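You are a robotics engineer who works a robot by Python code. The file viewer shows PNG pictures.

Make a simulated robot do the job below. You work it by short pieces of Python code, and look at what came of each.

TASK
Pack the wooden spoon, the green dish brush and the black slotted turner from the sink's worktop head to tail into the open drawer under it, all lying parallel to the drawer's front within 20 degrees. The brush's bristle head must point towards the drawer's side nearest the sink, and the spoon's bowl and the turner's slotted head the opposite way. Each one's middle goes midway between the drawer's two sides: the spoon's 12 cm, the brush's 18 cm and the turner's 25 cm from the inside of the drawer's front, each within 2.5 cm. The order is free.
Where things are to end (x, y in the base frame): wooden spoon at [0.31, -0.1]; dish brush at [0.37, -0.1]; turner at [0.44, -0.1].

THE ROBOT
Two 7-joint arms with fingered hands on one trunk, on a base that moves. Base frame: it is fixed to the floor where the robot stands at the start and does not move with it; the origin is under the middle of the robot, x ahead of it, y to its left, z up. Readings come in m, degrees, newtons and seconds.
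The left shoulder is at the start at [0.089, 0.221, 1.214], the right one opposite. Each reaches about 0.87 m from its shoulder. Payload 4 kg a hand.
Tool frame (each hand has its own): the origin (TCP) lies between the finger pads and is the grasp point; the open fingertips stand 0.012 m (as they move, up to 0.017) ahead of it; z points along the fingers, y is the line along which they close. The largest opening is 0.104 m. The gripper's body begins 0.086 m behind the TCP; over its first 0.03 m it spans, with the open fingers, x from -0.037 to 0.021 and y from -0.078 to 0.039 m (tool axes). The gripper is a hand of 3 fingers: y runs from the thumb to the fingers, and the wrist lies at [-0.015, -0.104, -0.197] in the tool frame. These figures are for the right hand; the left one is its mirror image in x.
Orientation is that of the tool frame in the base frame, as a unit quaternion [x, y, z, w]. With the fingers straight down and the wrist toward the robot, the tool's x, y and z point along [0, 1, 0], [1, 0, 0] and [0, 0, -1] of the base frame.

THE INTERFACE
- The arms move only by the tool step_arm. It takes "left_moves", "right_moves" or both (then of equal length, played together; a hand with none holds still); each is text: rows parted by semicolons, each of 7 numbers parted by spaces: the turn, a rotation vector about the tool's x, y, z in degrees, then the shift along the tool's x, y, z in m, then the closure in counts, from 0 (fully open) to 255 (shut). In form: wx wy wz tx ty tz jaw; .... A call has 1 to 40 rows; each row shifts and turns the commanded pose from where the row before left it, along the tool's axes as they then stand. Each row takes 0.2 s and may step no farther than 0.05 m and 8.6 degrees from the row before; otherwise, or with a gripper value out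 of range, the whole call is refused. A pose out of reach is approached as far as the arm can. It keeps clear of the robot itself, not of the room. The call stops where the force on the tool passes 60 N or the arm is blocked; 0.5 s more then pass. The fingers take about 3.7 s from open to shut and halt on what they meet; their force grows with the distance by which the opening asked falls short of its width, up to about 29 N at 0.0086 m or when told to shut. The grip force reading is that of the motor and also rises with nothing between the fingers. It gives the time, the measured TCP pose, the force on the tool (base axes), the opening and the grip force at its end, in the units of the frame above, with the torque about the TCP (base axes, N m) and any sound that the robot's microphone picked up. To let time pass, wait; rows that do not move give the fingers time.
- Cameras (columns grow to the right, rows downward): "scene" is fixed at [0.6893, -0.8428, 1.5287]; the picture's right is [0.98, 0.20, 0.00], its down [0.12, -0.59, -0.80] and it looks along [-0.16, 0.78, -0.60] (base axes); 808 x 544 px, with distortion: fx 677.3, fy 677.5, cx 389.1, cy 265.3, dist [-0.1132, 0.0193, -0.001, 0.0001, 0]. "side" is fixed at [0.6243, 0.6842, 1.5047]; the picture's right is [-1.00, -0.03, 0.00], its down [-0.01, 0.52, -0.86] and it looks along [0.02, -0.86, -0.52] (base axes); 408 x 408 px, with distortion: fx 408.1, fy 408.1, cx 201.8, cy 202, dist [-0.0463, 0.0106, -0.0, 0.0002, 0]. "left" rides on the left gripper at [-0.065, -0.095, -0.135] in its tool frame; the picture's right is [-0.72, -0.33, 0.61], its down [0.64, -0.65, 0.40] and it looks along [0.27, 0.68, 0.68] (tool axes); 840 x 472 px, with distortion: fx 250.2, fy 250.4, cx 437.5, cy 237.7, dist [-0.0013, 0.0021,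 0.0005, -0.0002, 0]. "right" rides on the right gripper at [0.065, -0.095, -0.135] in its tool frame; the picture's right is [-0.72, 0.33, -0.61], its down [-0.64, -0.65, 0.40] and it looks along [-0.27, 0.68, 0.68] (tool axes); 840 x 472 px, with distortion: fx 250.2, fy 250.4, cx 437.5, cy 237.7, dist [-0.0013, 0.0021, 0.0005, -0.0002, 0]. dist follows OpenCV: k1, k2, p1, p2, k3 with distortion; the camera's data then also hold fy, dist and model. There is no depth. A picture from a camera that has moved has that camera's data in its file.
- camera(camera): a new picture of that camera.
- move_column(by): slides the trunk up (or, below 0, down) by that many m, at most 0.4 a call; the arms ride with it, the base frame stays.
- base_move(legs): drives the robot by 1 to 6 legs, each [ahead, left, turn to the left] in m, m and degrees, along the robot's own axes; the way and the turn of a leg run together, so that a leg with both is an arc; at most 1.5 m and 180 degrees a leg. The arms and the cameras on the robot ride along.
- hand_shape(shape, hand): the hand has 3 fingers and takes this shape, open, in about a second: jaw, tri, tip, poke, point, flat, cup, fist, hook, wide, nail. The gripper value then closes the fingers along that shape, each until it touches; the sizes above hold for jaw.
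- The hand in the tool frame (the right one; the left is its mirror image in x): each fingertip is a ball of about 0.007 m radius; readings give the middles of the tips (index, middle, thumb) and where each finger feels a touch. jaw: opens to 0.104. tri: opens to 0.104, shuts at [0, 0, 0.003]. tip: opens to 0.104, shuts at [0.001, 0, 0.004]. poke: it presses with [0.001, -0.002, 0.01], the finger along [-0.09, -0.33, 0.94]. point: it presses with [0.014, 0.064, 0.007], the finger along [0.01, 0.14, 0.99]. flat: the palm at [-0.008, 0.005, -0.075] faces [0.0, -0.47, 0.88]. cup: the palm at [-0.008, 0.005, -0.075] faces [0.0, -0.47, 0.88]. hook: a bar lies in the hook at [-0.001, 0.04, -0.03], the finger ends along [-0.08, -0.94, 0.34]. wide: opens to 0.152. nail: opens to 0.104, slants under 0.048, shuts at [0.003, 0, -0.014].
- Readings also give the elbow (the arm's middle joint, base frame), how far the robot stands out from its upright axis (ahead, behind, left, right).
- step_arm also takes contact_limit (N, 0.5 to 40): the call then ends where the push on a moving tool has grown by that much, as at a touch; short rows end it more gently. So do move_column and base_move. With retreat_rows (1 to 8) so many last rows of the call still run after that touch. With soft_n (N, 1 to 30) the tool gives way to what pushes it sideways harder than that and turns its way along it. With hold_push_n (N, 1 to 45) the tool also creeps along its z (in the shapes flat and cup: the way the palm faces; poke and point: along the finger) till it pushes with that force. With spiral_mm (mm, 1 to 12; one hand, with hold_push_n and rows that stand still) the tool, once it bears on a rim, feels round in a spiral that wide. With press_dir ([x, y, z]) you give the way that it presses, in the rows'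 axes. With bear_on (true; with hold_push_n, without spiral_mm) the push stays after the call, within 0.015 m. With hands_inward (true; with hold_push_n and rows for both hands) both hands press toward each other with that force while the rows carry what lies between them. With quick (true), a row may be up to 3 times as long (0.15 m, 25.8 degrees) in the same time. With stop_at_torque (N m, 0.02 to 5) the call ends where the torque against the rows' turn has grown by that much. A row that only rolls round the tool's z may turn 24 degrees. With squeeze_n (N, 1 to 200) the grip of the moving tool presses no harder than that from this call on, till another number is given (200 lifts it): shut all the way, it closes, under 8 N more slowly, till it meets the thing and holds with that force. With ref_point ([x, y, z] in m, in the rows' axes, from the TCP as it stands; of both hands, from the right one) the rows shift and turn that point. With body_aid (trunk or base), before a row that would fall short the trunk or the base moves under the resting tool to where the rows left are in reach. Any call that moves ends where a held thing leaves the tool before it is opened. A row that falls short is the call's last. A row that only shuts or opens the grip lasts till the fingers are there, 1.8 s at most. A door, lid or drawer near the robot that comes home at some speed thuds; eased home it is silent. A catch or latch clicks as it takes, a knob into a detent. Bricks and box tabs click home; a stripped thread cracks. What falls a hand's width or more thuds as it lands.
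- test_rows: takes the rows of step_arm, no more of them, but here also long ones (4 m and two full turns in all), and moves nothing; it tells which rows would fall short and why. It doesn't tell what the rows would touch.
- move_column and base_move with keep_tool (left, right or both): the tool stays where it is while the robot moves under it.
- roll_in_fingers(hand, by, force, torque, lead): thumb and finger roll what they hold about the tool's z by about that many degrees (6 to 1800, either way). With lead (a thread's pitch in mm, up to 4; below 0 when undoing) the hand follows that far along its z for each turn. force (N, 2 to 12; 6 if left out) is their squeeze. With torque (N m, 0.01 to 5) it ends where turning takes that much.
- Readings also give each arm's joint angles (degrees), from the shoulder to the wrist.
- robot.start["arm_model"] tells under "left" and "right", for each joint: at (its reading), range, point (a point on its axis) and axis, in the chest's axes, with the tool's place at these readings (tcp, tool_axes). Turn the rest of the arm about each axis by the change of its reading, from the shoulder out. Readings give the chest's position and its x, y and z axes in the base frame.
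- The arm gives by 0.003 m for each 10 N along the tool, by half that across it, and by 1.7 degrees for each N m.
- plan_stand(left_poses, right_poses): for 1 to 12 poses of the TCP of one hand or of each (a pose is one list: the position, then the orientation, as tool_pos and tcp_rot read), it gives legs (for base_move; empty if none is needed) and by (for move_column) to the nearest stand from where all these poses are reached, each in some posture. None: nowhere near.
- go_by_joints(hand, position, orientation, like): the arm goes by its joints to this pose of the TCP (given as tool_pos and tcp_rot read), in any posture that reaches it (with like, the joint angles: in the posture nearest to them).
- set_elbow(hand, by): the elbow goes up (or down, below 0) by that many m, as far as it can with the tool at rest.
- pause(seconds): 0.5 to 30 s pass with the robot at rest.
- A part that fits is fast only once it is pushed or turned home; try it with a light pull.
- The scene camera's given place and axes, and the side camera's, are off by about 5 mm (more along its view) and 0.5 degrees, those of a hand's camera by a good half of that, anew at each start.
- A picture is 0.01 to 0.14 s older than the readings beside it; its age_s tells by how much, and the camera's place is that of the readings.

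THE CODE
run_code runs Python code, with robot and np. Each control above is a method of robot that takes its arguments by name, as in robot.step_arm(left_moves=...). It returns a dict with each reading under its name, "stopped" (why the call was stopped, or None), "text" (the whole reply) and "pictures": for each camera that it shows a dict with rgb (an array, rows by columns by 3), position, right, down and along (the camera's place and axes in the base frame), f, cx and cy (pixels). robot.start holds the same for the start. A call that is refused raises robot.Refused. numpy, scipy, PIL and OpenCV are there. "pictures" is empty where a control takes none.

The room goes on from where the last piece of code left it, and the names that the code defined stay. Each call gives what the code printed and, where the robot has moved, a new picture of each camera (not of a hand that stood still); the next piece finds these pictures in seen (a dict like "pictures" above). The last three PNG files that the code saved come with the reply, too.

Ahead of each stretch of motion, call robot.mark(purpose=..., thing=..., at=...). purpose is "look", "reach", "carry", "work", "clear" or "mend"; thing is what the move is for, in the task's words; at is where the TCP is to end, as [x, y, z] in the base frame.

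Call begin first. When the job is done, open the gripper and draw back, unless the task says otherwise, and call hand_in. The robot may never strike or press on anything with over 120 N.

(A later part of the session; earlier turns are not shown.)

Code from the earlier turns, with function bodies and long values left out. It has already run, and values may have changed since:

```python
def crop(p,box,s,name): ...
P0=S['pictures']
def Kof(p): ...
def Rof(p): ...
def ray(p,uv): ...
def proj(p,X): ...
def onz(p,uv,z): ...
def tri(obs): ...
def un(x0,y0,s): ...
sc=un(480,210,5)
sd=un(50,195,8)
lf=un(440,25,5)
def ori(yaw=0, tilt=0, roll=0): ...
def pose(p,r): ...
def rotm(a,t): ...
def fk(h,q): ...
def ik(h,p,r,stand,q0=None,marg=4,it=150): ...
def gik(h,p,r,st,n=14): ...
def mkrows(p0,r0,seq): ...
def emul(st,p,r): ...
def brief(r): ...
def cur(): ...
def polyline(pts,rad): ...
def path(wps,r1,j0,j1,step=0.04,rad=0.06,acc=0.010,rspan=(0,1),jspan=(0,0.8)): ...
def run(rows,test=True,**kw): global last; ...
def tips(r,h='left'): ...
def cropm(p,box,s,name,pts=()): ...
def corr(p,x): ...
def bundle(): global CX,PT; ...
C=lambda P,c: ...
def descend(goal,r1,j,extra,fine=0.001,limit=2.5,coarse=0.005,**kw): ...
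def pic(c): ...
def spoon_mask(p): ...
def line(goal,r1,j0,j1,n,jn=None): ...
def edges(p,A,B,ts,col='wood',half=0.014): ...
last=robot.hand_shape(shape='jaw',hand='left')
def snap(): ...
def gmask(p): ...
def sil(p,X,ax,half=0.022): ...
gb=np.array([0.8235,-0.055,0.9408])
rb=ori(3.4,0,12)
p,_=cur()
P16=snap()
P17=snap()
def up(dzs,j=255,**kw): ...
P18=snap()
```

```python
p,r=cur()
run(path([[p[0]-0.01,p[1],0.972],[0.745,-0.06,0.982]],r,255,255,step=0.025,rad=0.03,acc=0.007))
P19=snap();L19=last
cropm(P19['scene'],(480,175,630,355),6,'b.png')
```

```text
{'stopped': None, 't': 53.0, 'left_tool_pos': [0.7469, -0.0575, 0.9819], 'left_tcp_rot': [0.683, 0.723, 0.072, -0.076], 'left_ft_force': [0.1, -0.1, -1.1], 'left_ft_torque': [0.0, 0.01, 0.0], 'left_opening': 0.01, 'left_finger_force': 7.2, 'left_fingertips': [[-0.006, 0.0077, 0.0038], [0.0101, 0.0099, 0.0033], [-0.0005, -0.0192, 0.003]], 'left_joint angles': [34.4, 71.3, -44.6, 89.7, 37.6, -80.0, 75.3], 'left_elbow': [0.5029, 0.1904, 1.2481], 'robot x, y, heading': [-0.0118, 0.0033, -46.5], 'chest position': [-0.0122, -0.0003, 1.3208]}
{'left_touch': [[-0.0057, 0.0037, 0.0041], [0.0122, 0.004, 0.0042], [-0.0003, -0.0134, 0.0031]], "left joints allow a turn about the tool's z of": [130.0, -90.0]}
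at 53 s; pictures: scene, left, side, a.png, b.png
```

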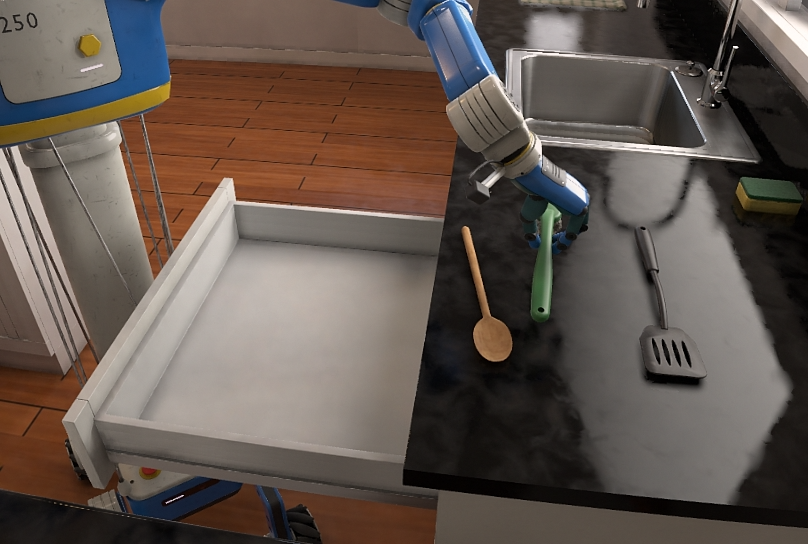

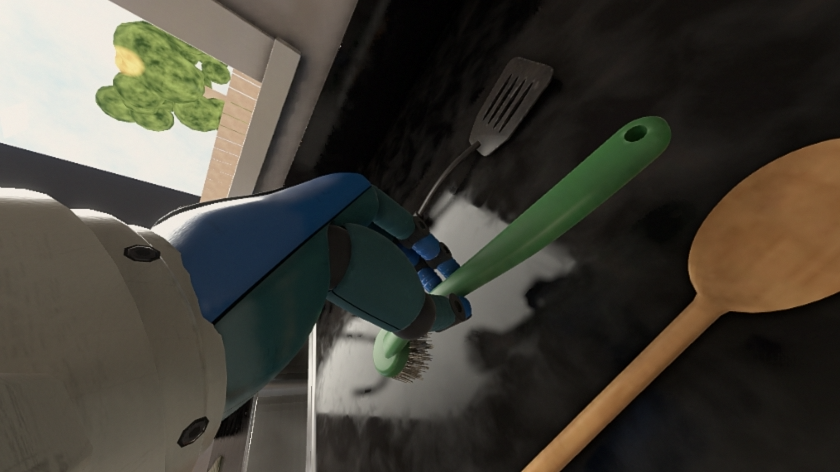

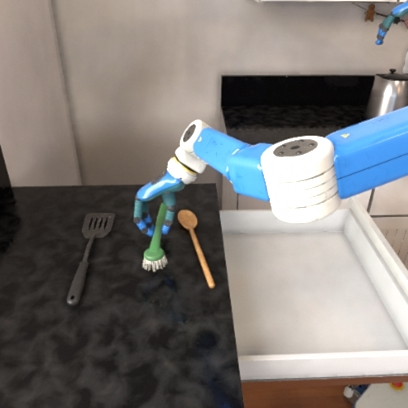

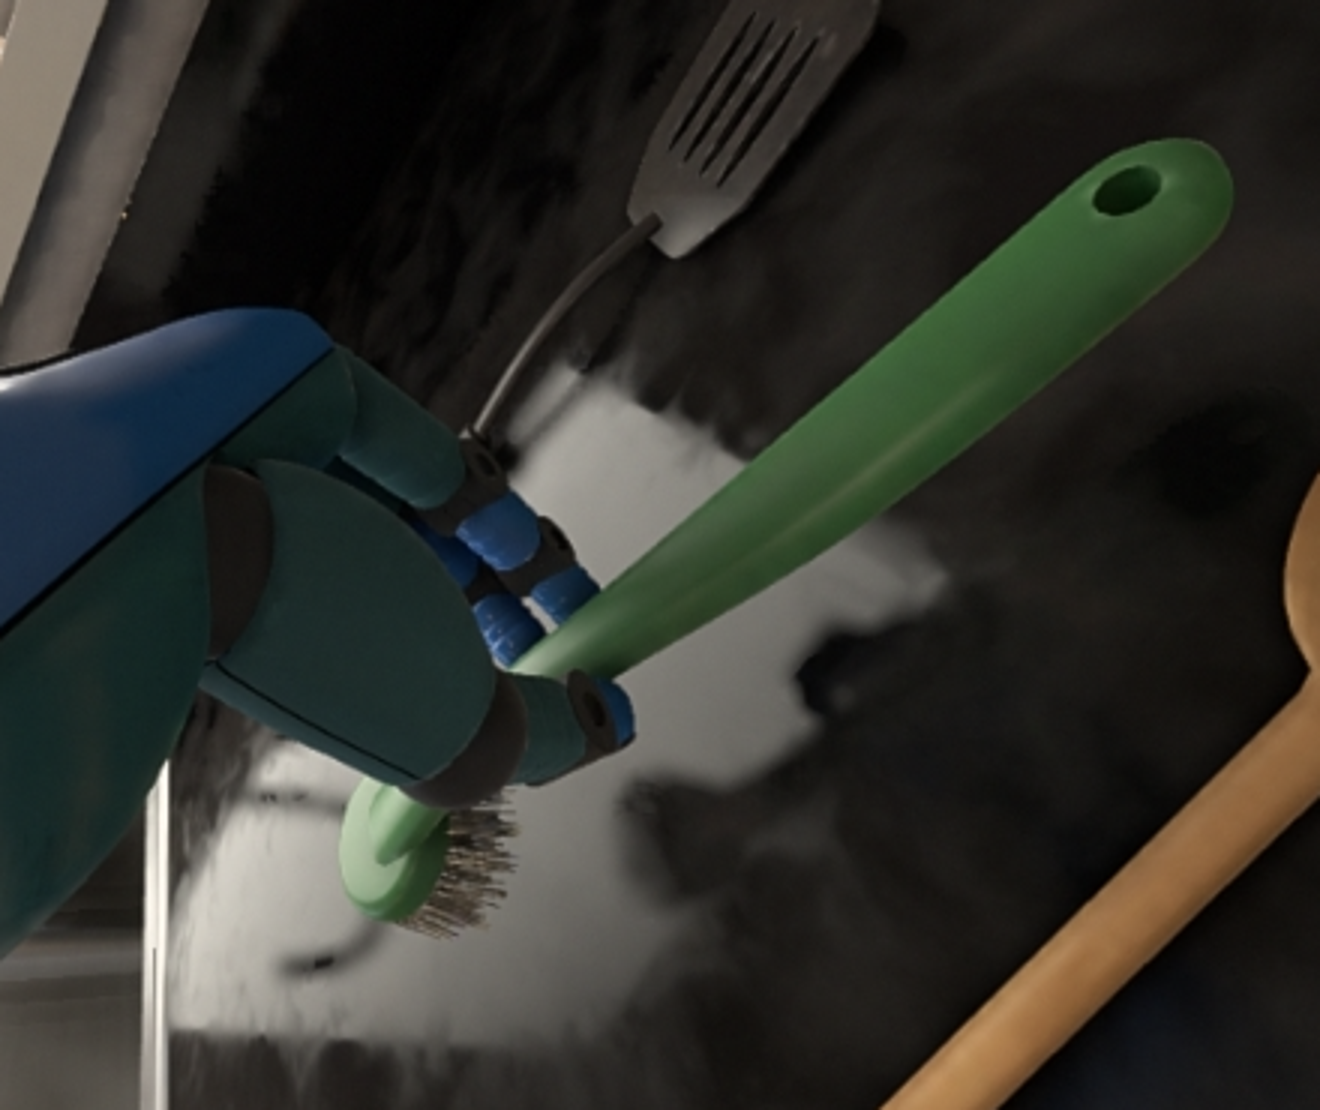

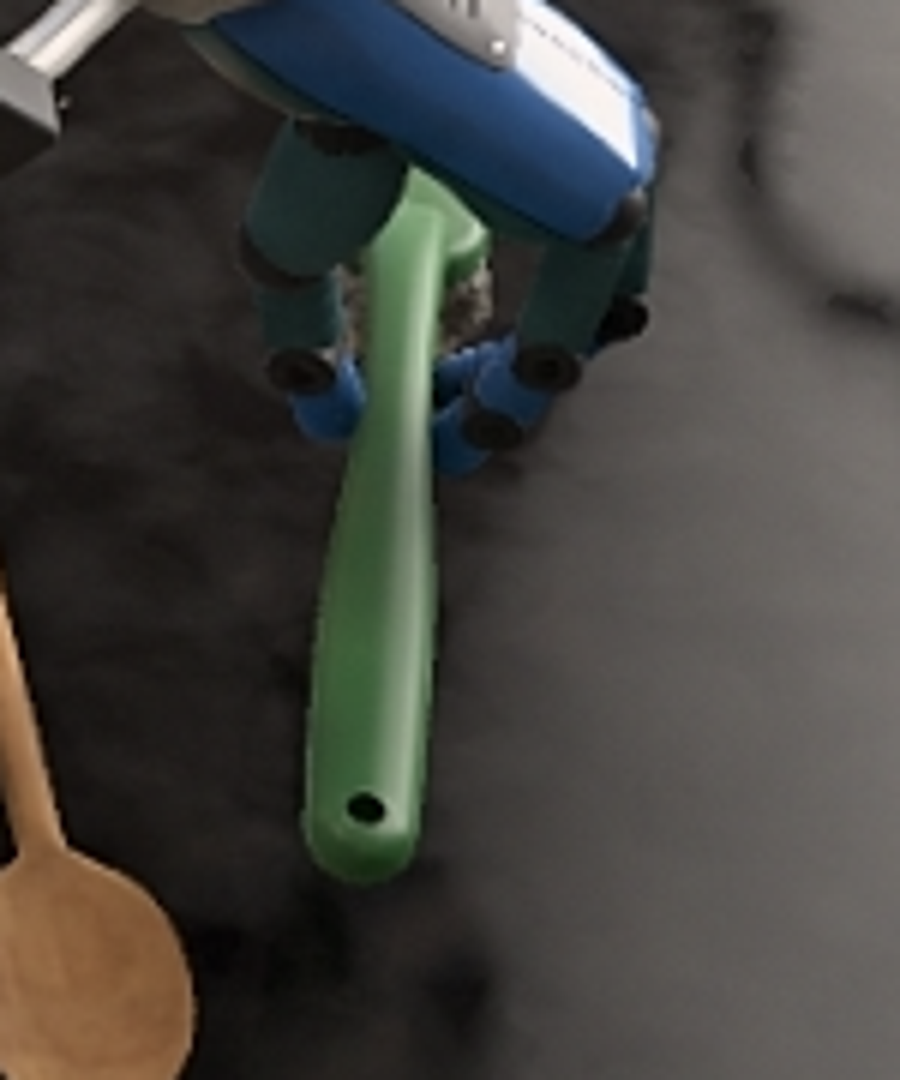

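```python
robot.mark(purpose='carry',thing='green dish brush',at=[0.377,-0.0845,0.795])
rp=ori(5.5,0,16)
r=run(path([[0.52,-0.075,0.982],[0.377,-0.0845,0.87],[0.377,-0.0845,0.808]],rp,255,255,step=0.045,rad=0.07,acc=0.009))
P20=snap();L20=last
if r['stopped'] is None:
    up([-0.002]*3+[-0.0013]*14,contact_limit=1.8)
cropm(pic('scene'),(220,220,420,420),5,'b.png');cropm(pic('left'),(260,70,700,440),3,'c.png')
```

```text
{'stopped': None, 't': 57.1, 'left_tool_pos': [0.3755, -0.0871, 0.8078], 'left_tcp_rot': [0.663, 0.735, 0.093, -0.105], 'left_ft_force': [0.4, 0.2, -0.5], 'left_ft_torque': [-0.02, 0.0, -0.02], 'left_opening': 0.0083, 'left_finger_force': 7.2, 'left_fingertips': [[-0.007, 0.0084, 0.0044], [0.0101, 0.0099, 0.0033], [0.0014, -0.019, 0.0044]], 'left_joint angles': [32.1, 44.1, -83.6, 113.3, 20.5, -109.5, 129.5], 'left_elbow': [0.4512, 0.1043, 1.12], 'robot x, y, heading': [-0.0118, 0.0033, -46.5], 'chest position': [-0.0129, 0.0, 1.3212]}
{'left_touch': [[-0.0076, 0.0044, 0.0037], [0.0117, 0.0043, 0.0044], [-0.0007, -0.0131, 0.003]], "left joints allow a turn about the tool's z of": [130.0, -40.0]}
{'stopped': "stopped in row 9 (left hand): the force on the tool changed by as much as was asked; the commanded pose now lies on the row's line, as far along as the tool got", 't': 59.5, 'left_tool_pos': [0.3764, -0.0882, 0.7983], 'left_tcp_rot': [0.663, 0.735, 0.093, -0.105], 'left_ft_force': [-0.6, 0.2, 0.6], 'left_ft_torque': [0.01, 0.01, -0.03], 'left_opening': 0.0089, 'left_finger_force': 6.7, 'left_fingertips': [[-0.007, 0.0084, 0.0044], [0.0101, 0.0099, 0.0033], [0.0014, -0.0188, 0.0029]], 'left_joint angles': [31.6, 43.3, -83.9, 111.2, 19.7, -108.1, 129.3], 'left_elbow': [0.4514, 0.105, 1.1168], 'robot x, y, heading': [-0.0118, 0.0033, -46.5], 'chest position':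 [-0.013, 0.0, 1.3212]}
{'left_touch': [[-0.0052, 0.0034, 0.0042], [0.0115, 0.004, 0.0035], [0.0, -0.013, 0.0037]], "left joints allow a turn about the tool's z of": [360.0, -40.0], 'stopped in row 9 (left hand)': "the force on the tool changed by as much as was asked; the commanded pose now lies on the row's line, as far along as the tool got"}
at 59 s; pictures: scene, left, side, a.png, b.png, c.png
```

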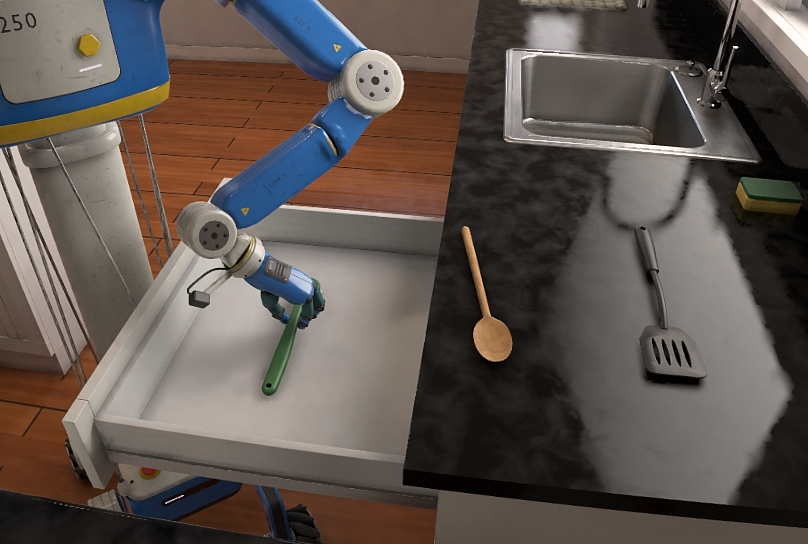

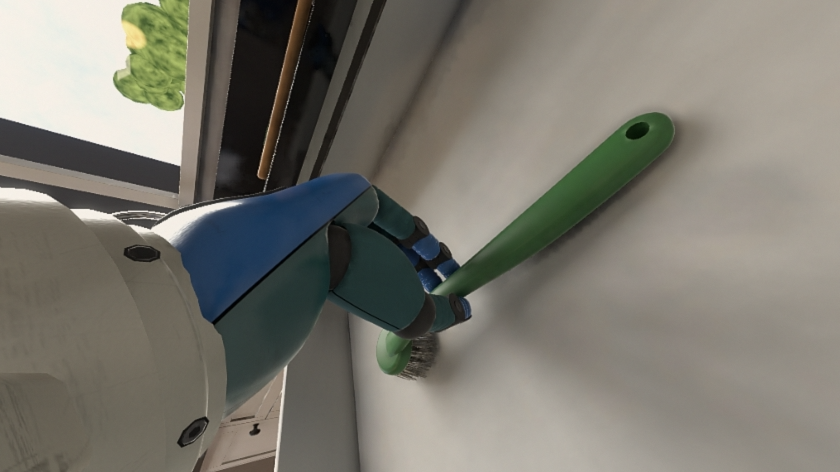

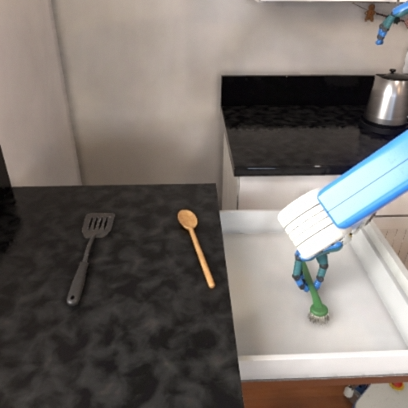

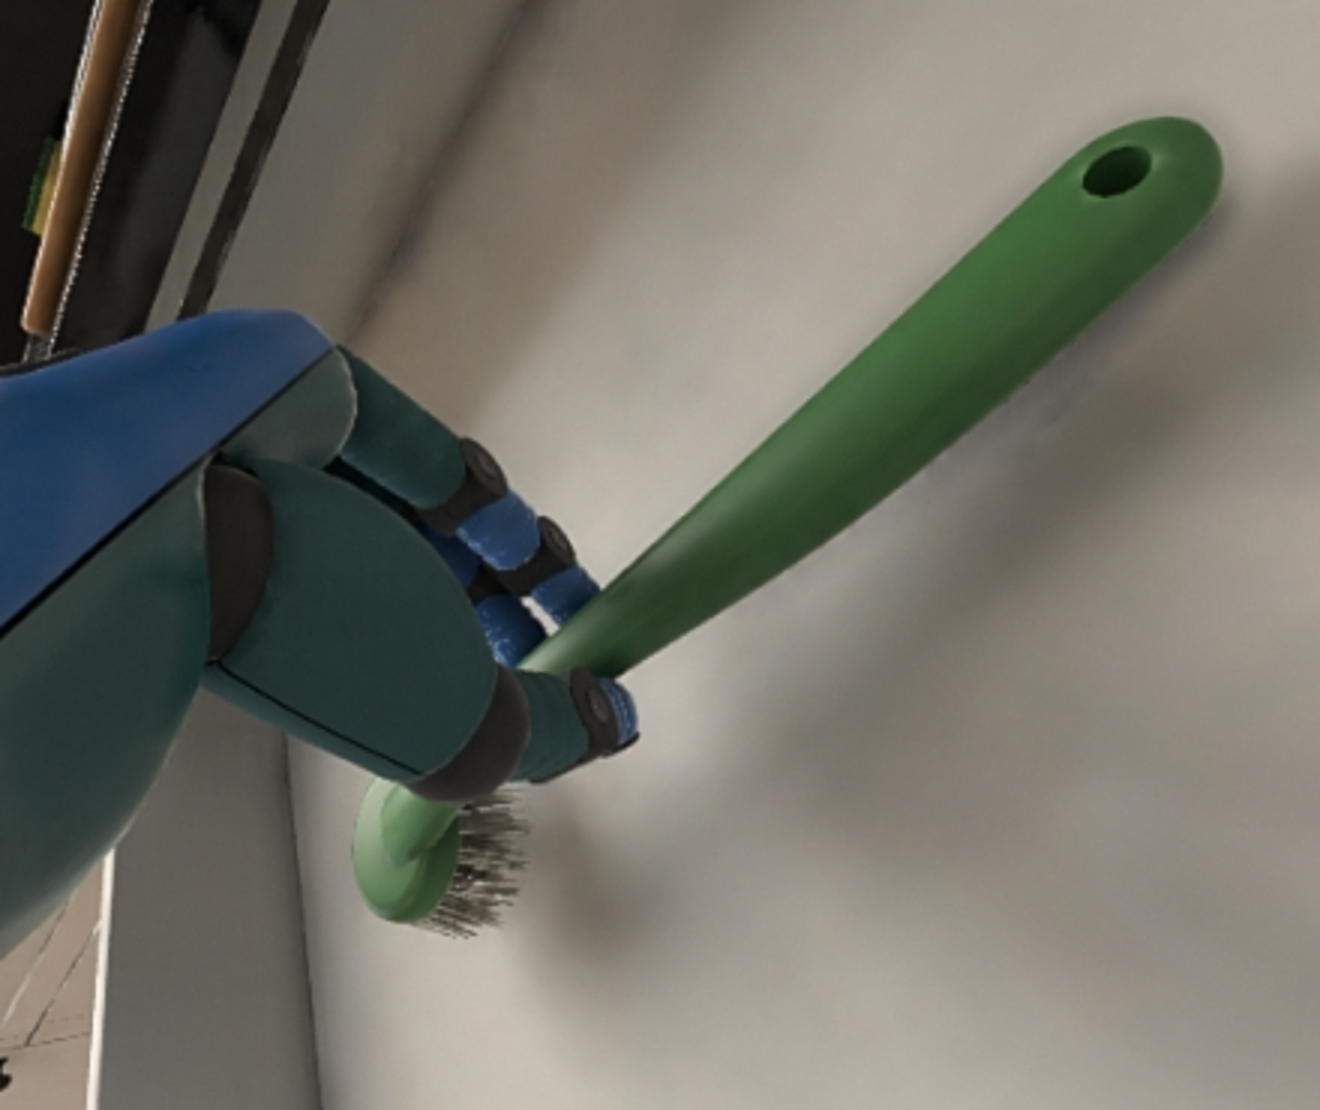

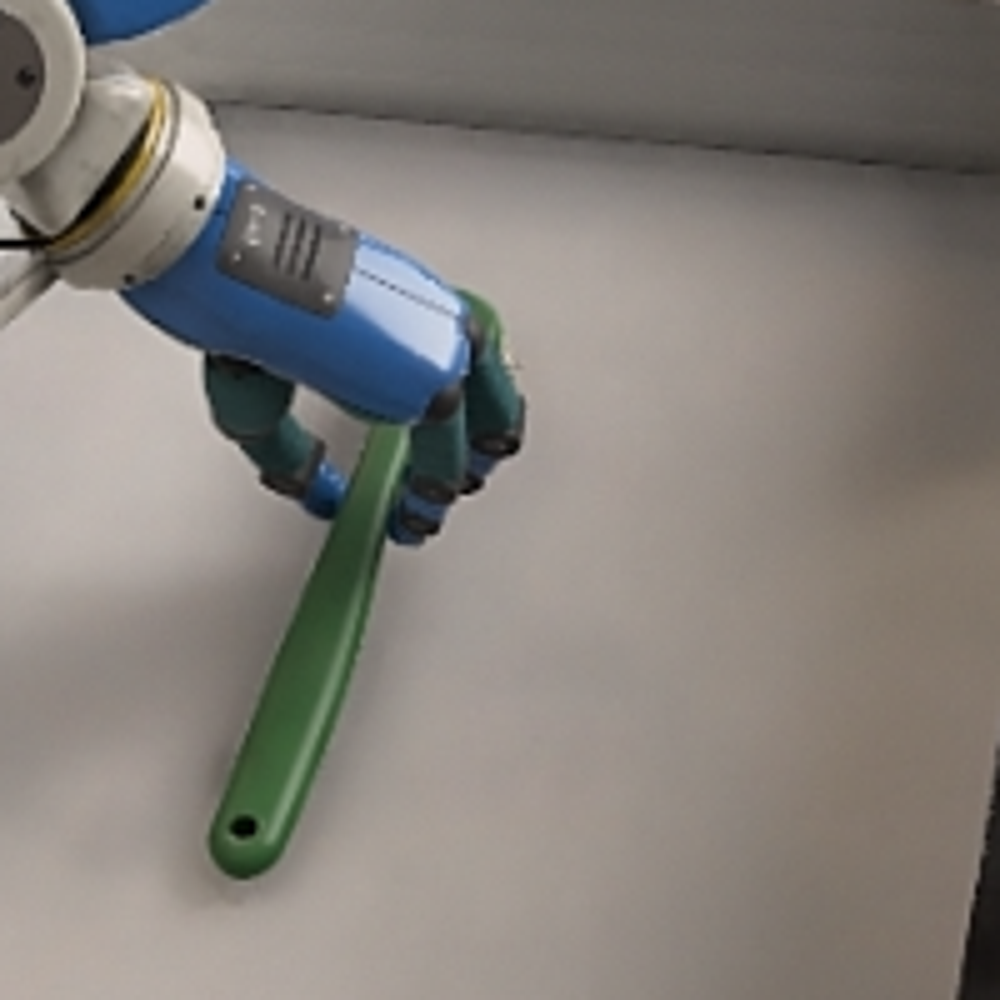

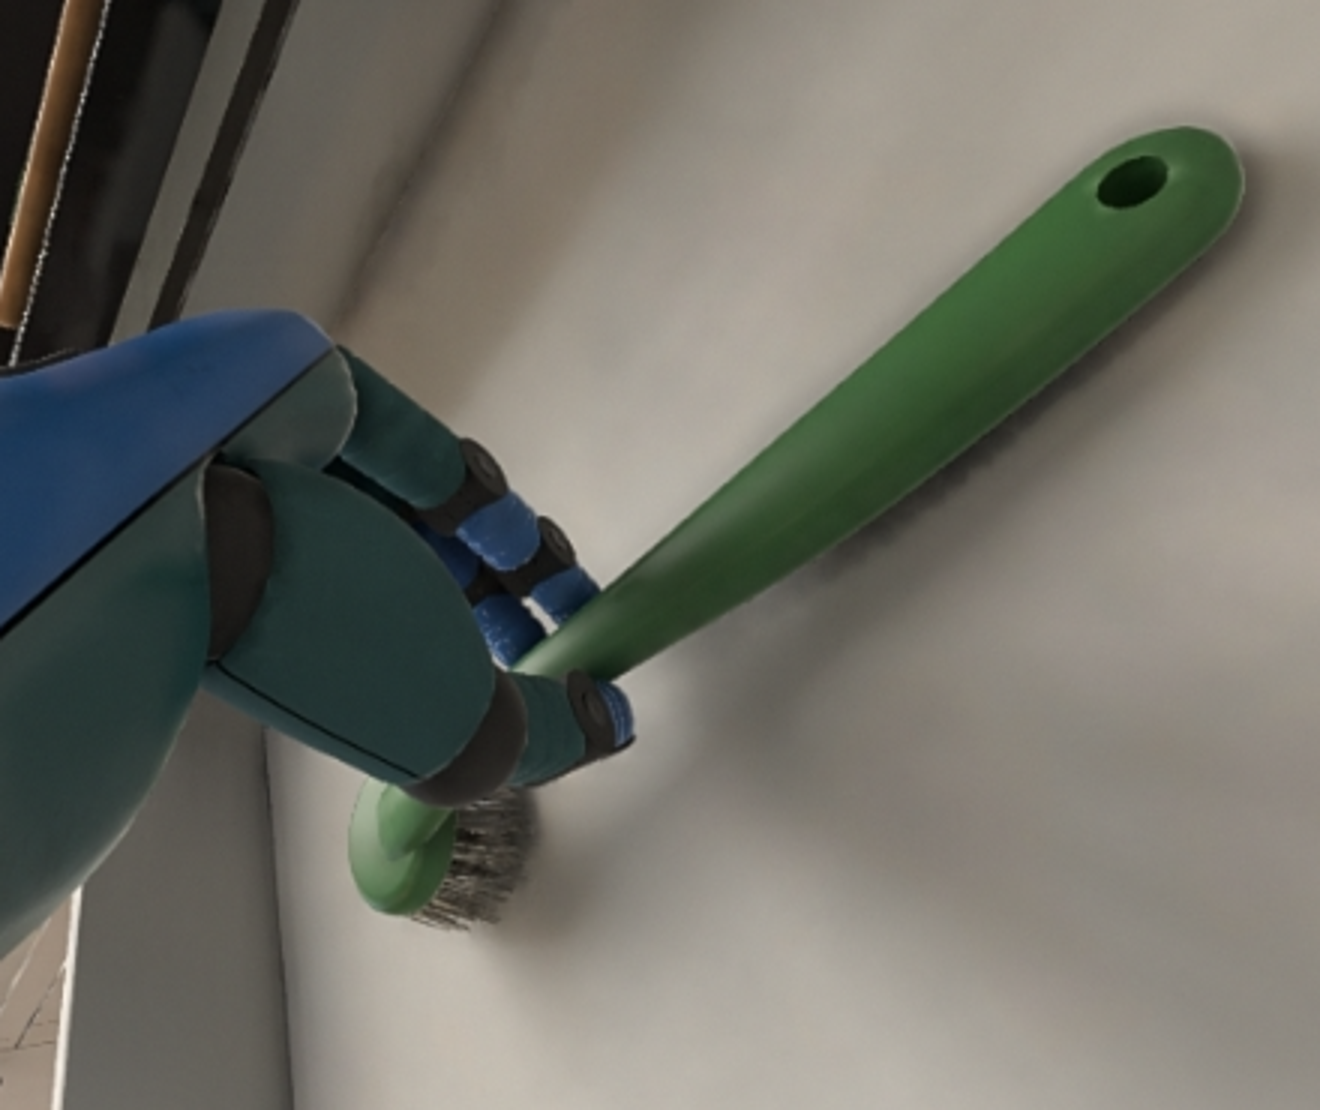

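```python
P21=dict(seen);L21=last
u=un(260,70,3);v=un(220,220,5)
print('hole',tri([(C(P21,'left'),u(1132,182)),(C(P21,'scene'),v(244,826))]))
print('head',tri([(C(P21,'left'),u(385,850)),(C(P21,'side'),(318.7,309))]))
cropm(P21['scene'],(620,215,720,390),7,'a.png')
cropm(P0['left'],(445,80,545,180),11,'b.png')
cropm(P0['right'],(278,38,388,138),10,'c.png')
for nm,p,pts in (('scene',C(P0,'scene'),[sc(775,120),sc(852,120),sc(803,220),sc(880,220),sc(833,303),sc(895,303),sc(880,400),sc(917,400)]),('side',C(P0,'side'),[sd(138,830),sd(233,830),sd(185,680),sd(276,680),sd(240,545),sd(310,545)])):
    print(nm,[onz(p,q,0.922).round(4) for q in pts])
```

```text
hole (array([ 0.37522332, -0.2173732 ,  0.78159033]), [array([ 0.3, -0. ]), array([ 0.1, -0. ])])
head (array([ 0.36781144, -0.00042368,  0.80314212]), [array([ 0., -4.]), array([1.3, 0.4])])
scene [array([0.8862, 0.0854, 0.922 ]), array([0.9108, 0.0909, 0.922 ]), array([0.8906, 0.0321, 0.922 ]), array([0.9143, 0.0373, 0.922 ]), array([ 0.8961, -0.0086,  0.922 ]), array([ 0.9145, -0.0046,  0.922 ]), array([ 0.9056, -0.0523,  0.922 ]), array([ 0.9162, -0.0501,  0.922 ])]
side [array([0.91  , 0.0973, 0.922 ]), array([0.8861, 0.0966, 0.922 ]), array([0.9144, 0.0421, 0.922 ]), array([0.8902, 0.0414, 0.922 ]), array([ 0.9152, -0.0133,  0.922 ]), array([ 0.8956, -0.0139,  0.922 ])]
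at 59 s; pictures: a.png, b.png, c.png
```

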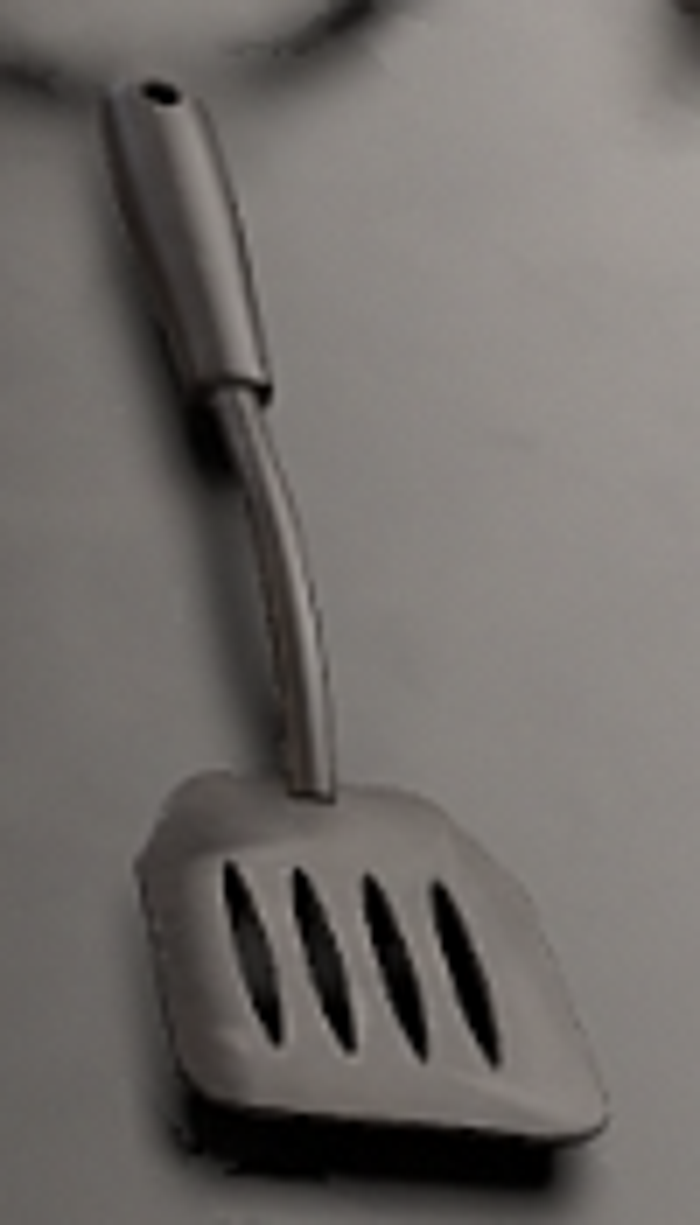

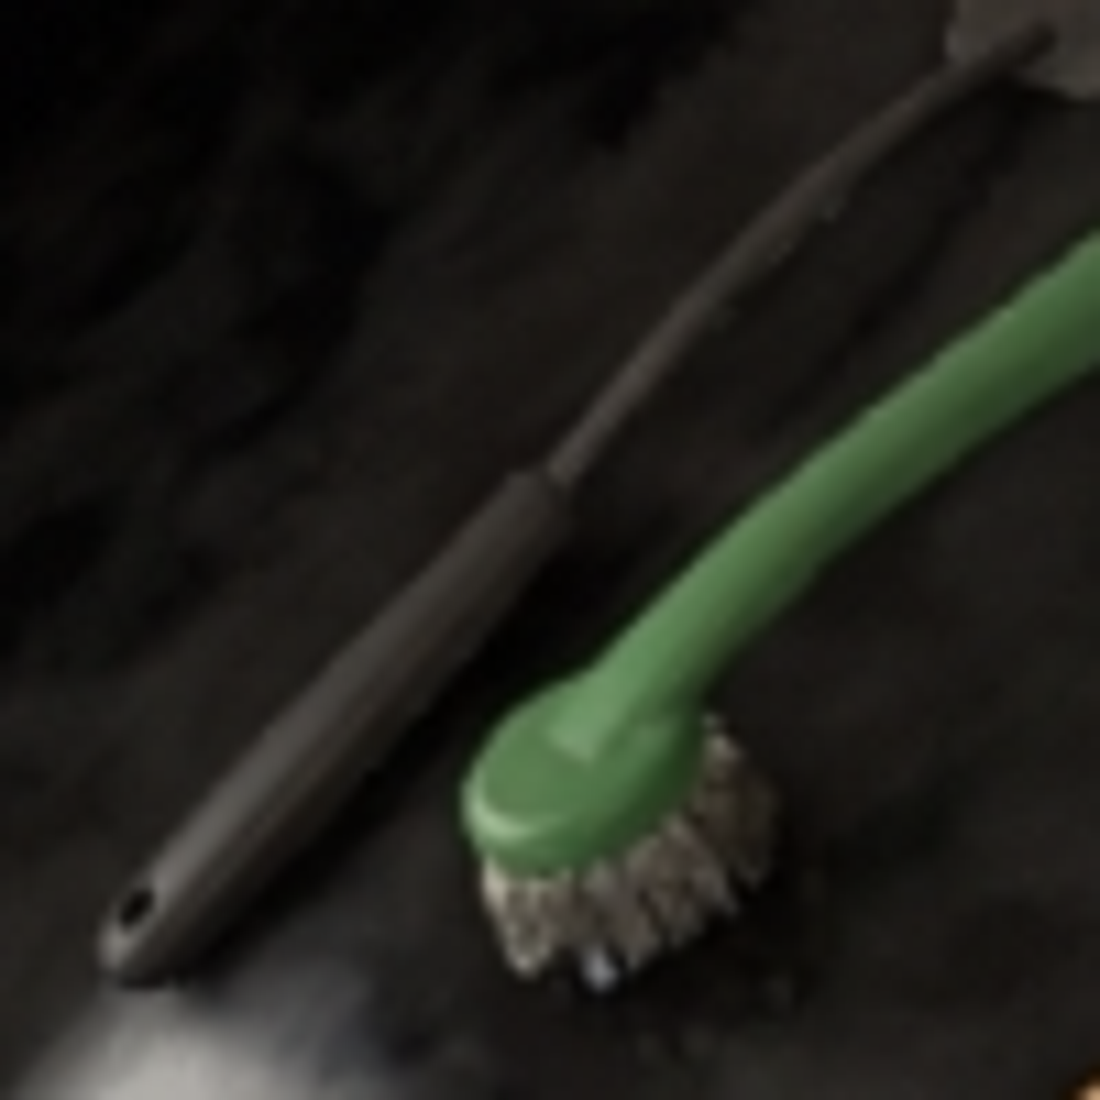

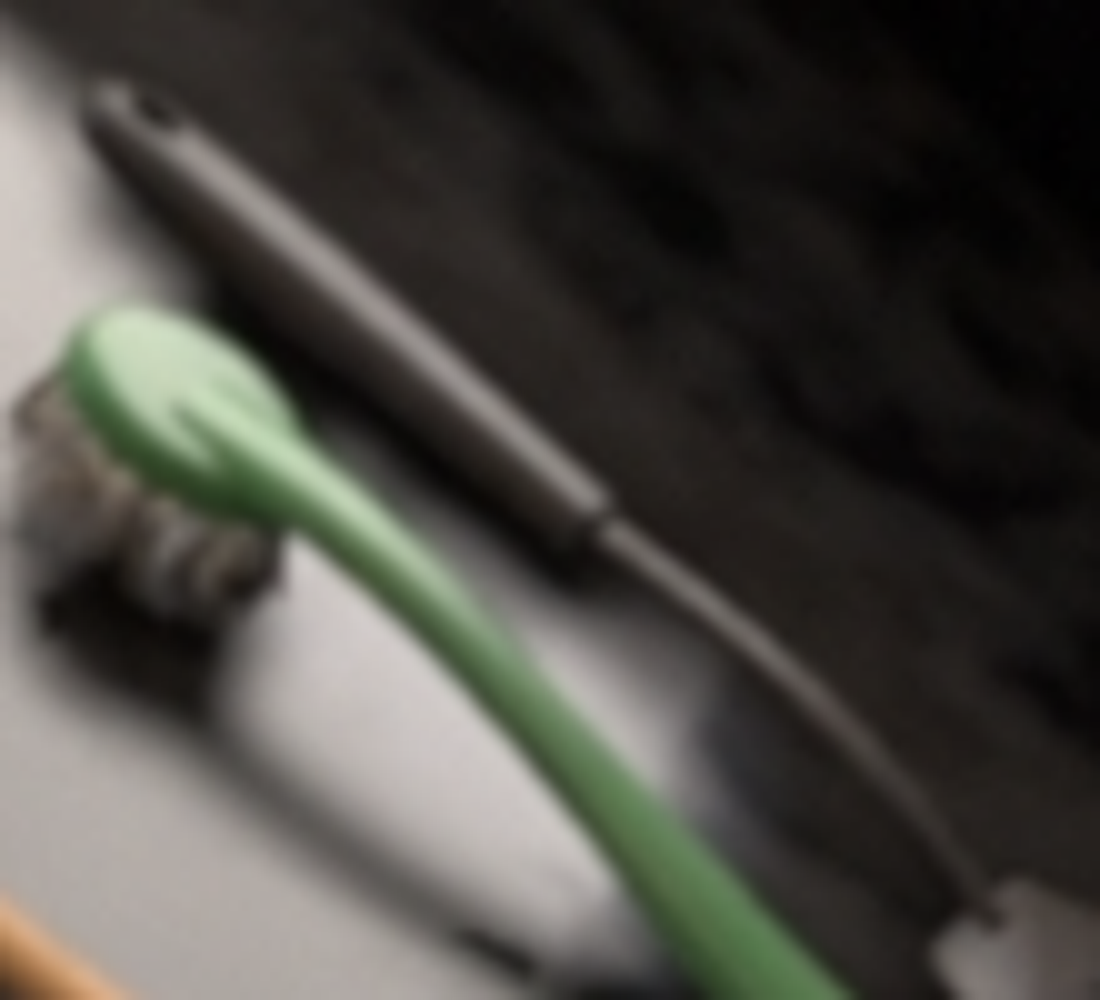

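```python
robot.mark(purpose='clear',thing='green dish brush',at=[0.377,-0.09,0.87])
p,r=cur()
run(mkrows(p,r,[(p-[0,0,0.0012],r,255),(p-[0,0,0.0012],r,160)]),test=False)
gt=np.array([0.9065,0.0035,0.9238]);rt_=ori(3.3,0,-2)
robot.mark(purpose='reach',thing='black slotted turner',at=gt.tolist())
p,r=cur()
run(path([[p[0],p[1]-0.005,0.88],[0.52,-0.06,0.99],[gt[0]-0.003,gt[1],0.99],gt+[0,0,0.005]],rt_,160,150,step=0.045,rad=0.06,acc=0.009,rspan=(0.08,0.8)))
P22=snap();L22=last
cropm(P22['scene'],(590,195,740,395),6,'b.png')
```

```text
{'stopped': None, 't': 60.8, 'left_tool_pos': [0.3769, -0.0866, 0.7964], 'left_tcp_rot': [0.663, 0.735, 0.093, -0.105], 'left_ft_force': [-0.6, -0.5, -0.1], 'left_ft_torque': [-0.01, -0.03, -0.01], 'left_opening': 0.0385, 'left_finger_force': 0.1, 'left_fingertips': [[-0.0063, 0.026, 0.0038], [0.0117, 0.0275, 0.0044], [0.0001, -0.0278, 0.0021]], 'left_joint angles': [31.5, 43.2, -83.9, 111.0, 19.7, -108.0, 129.3], 'left_elbow': [0.4458, 0.107, 1.1159], 'robot x, y, heading': [-0.0118, 0.0033, -46.5], 'chest position': [-0.013, 0.0, 1.3212]}
{"left joints allow a turn about the tool's z of": [360.0, -40.0]}
{'stopped': None, 't': 65.8, 'left_tool_pos': [0.9064, 0.0007, 0.9304], 'left_tcp_rot': [0.689, 0.724, -0.011, 0.014], 'left_ft_force': [0.6, -0.2, 0.3], 'left_ft_torque': [0.0, 0.0, 0.03], 'left_opening': 0.0419, 'left_finger_force': 0.1, 'left_fingertips': [[-0.0051, 0.0277, 0.0035], [0.0114, 0.0286, 0.004], [0.0002, -0.0284, 0.0034]], 'left_joint angles': [46.7, 62.0, -60.3, 35.4, 67.6, -37.9, 44.8], 'left_elbow': [0.5149, 0.1227, 1.2389], 'robot x, y, heading': [-0.0118, 0.0033, -46.5], 'chest position': [-0.0105, -0.0009, 1.3206]}
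{"left joints allow a turn about the tool's z of": [10.0, -20.0]}
at 66 s; pictures: scene, left, side, a.png, b.png
```

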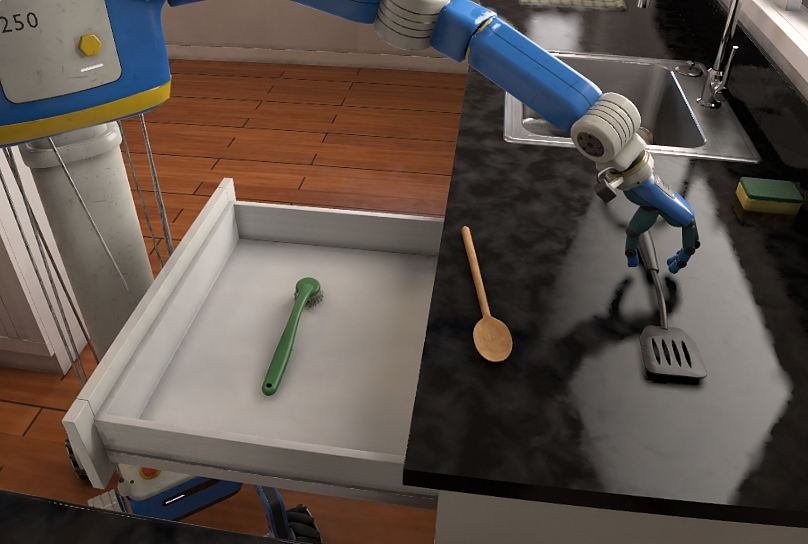

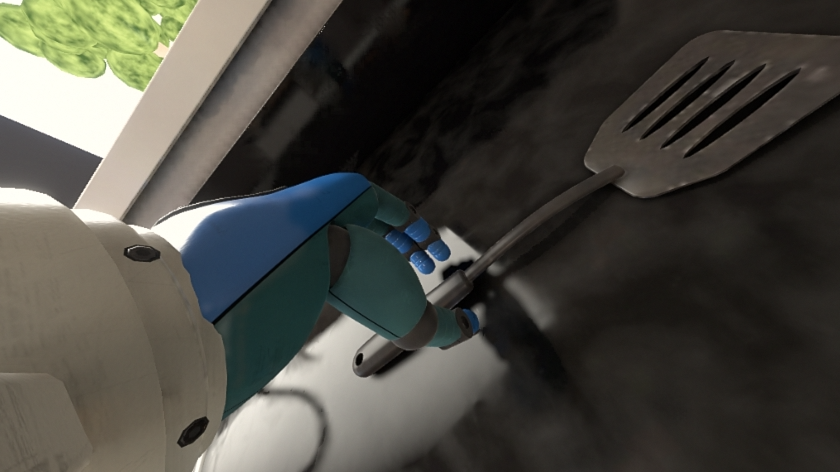

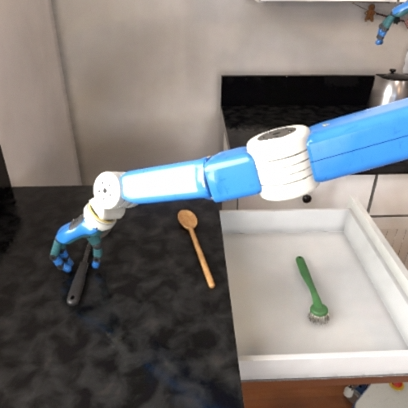

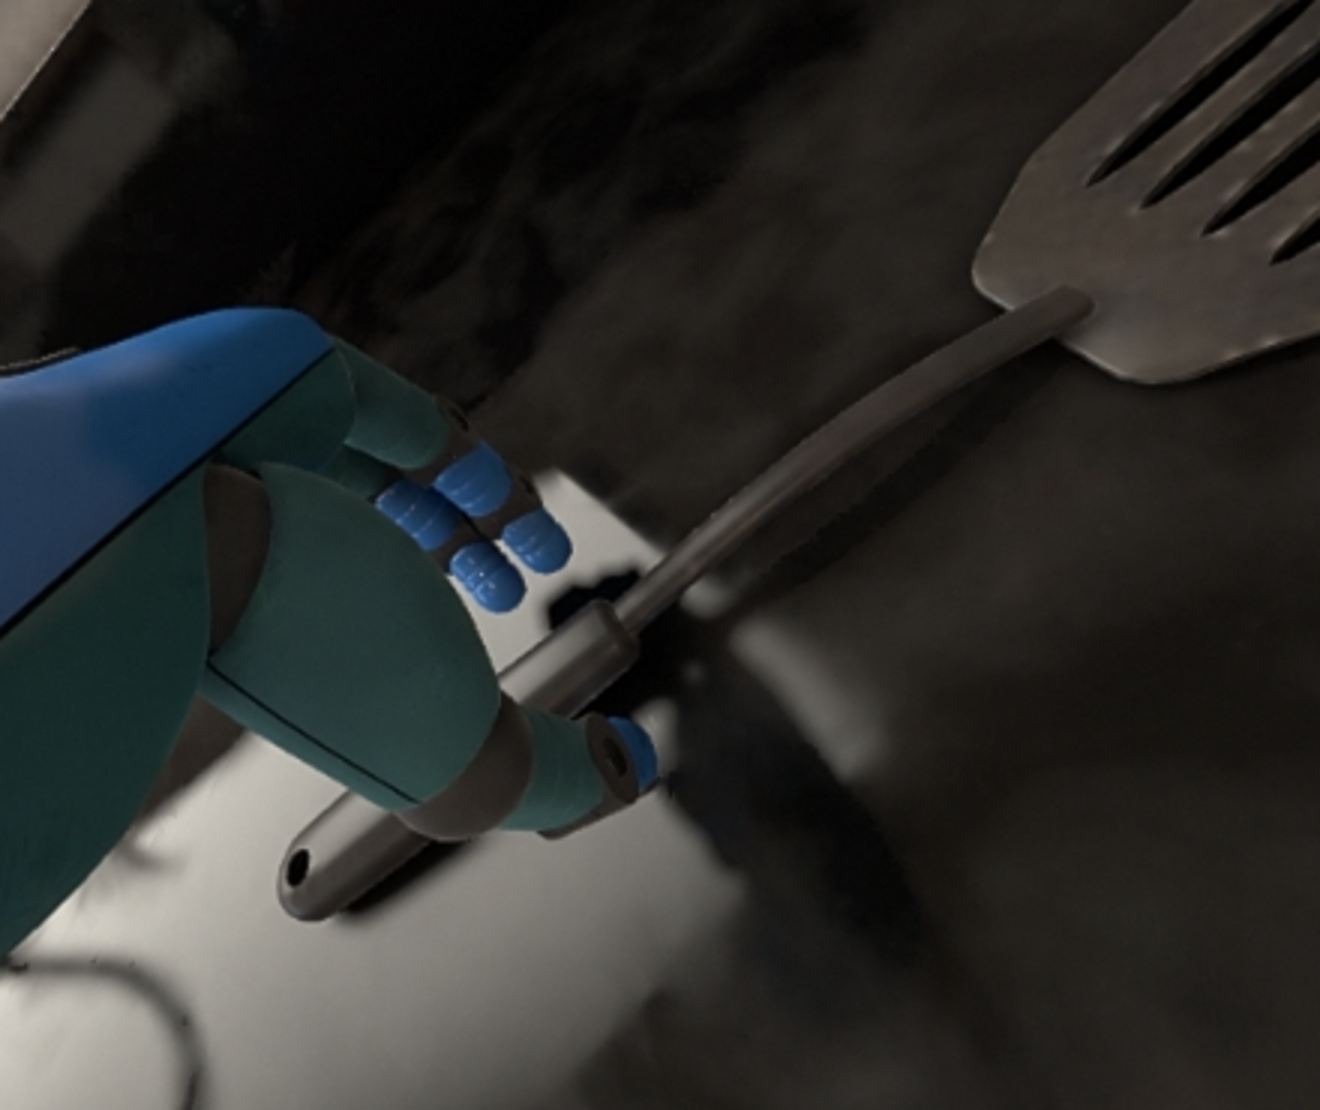

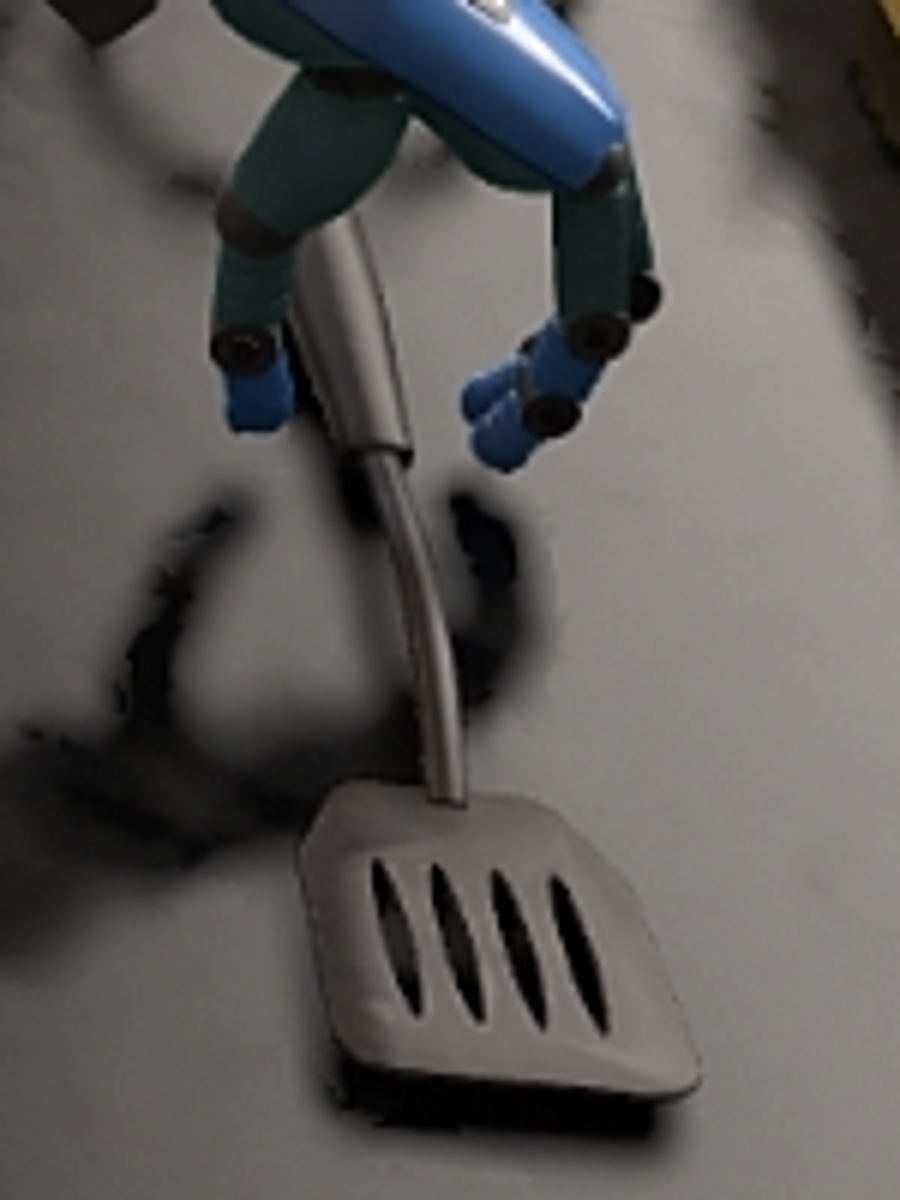

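```python
u=un(260,70,3);v=un(590,195,6)
col,e=tri([(C(P22,'left'),u(620,626)),(C(P22,'scene'),v(379,458)),(C(P0,'side'),sd(277,540)),(C(P0,'left'),lf(273,497))]);print(col,e)
gt=np.array([col[0]+0.0015,col[1]+0.0155,0.9238]);print(gt)
run(line(gt,rt_,150,160,3)+'; 0 0 0 0 0 0 255; 0 0 0 0 0 0 255',squeeze_n=9)
P23=snap();L23=last
cropm(P23['scene'],(590,195,740,395),6,'b.png')
```

```text
[ 0.90473785 -0.01121637  0.92500793] [array([0.1, 0.9]), array([ 0. , -0.5]), array([-0.4,  0.3]), array([ 0.6, -0.4])]
[0.90623785 0.00428363 0.9238    ]
{'stopped': None, 't': 68.5, 'left_tool_pos': [0.9054, 0.0053, 0.9233], 'left_tcp_rot': [0.687, 0.727, -0.011, 0.014], 'left_ft_force': [-0.4, 0.6, -0.2], 'left_ft_torque': [-0.02, 0.01, 0.02], 'left_opening': 0.0154, 'left_finger_force': 8.4, 'left_fingertips': [[-0.0067, 0.0124, 0.0044], [0.0116, 0.0136, 0.0041], [-0.0002, -0.017, 0.0028]], 'left_joint angles': [46.4, 61.1, -60.1, 33.6, 67.9, -37.3, 44.2], 'left_elbow': [0.5121, 0.1185, 1.2336], 'robot x, y, heading': [-0.0118, 0.0033, -46.5], 'chest position': [-0.0105, -0.0008, 1.3206]}
{'left_mean force': [-0.33, -0.07, -0.15], 'left_touch': [[-0.006, 0.0072, 0.0037], [0.0106, 0.0077, 0.0038], [0.0001, -0.0125, 0.003]], 'right_mean force': [0.28, 0.01, 0.06], "left joints allow a turn about the tool's z of": [10.0, -20.0]}
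at 69 s; pictures: scene, left, side, a.png, b.png
```

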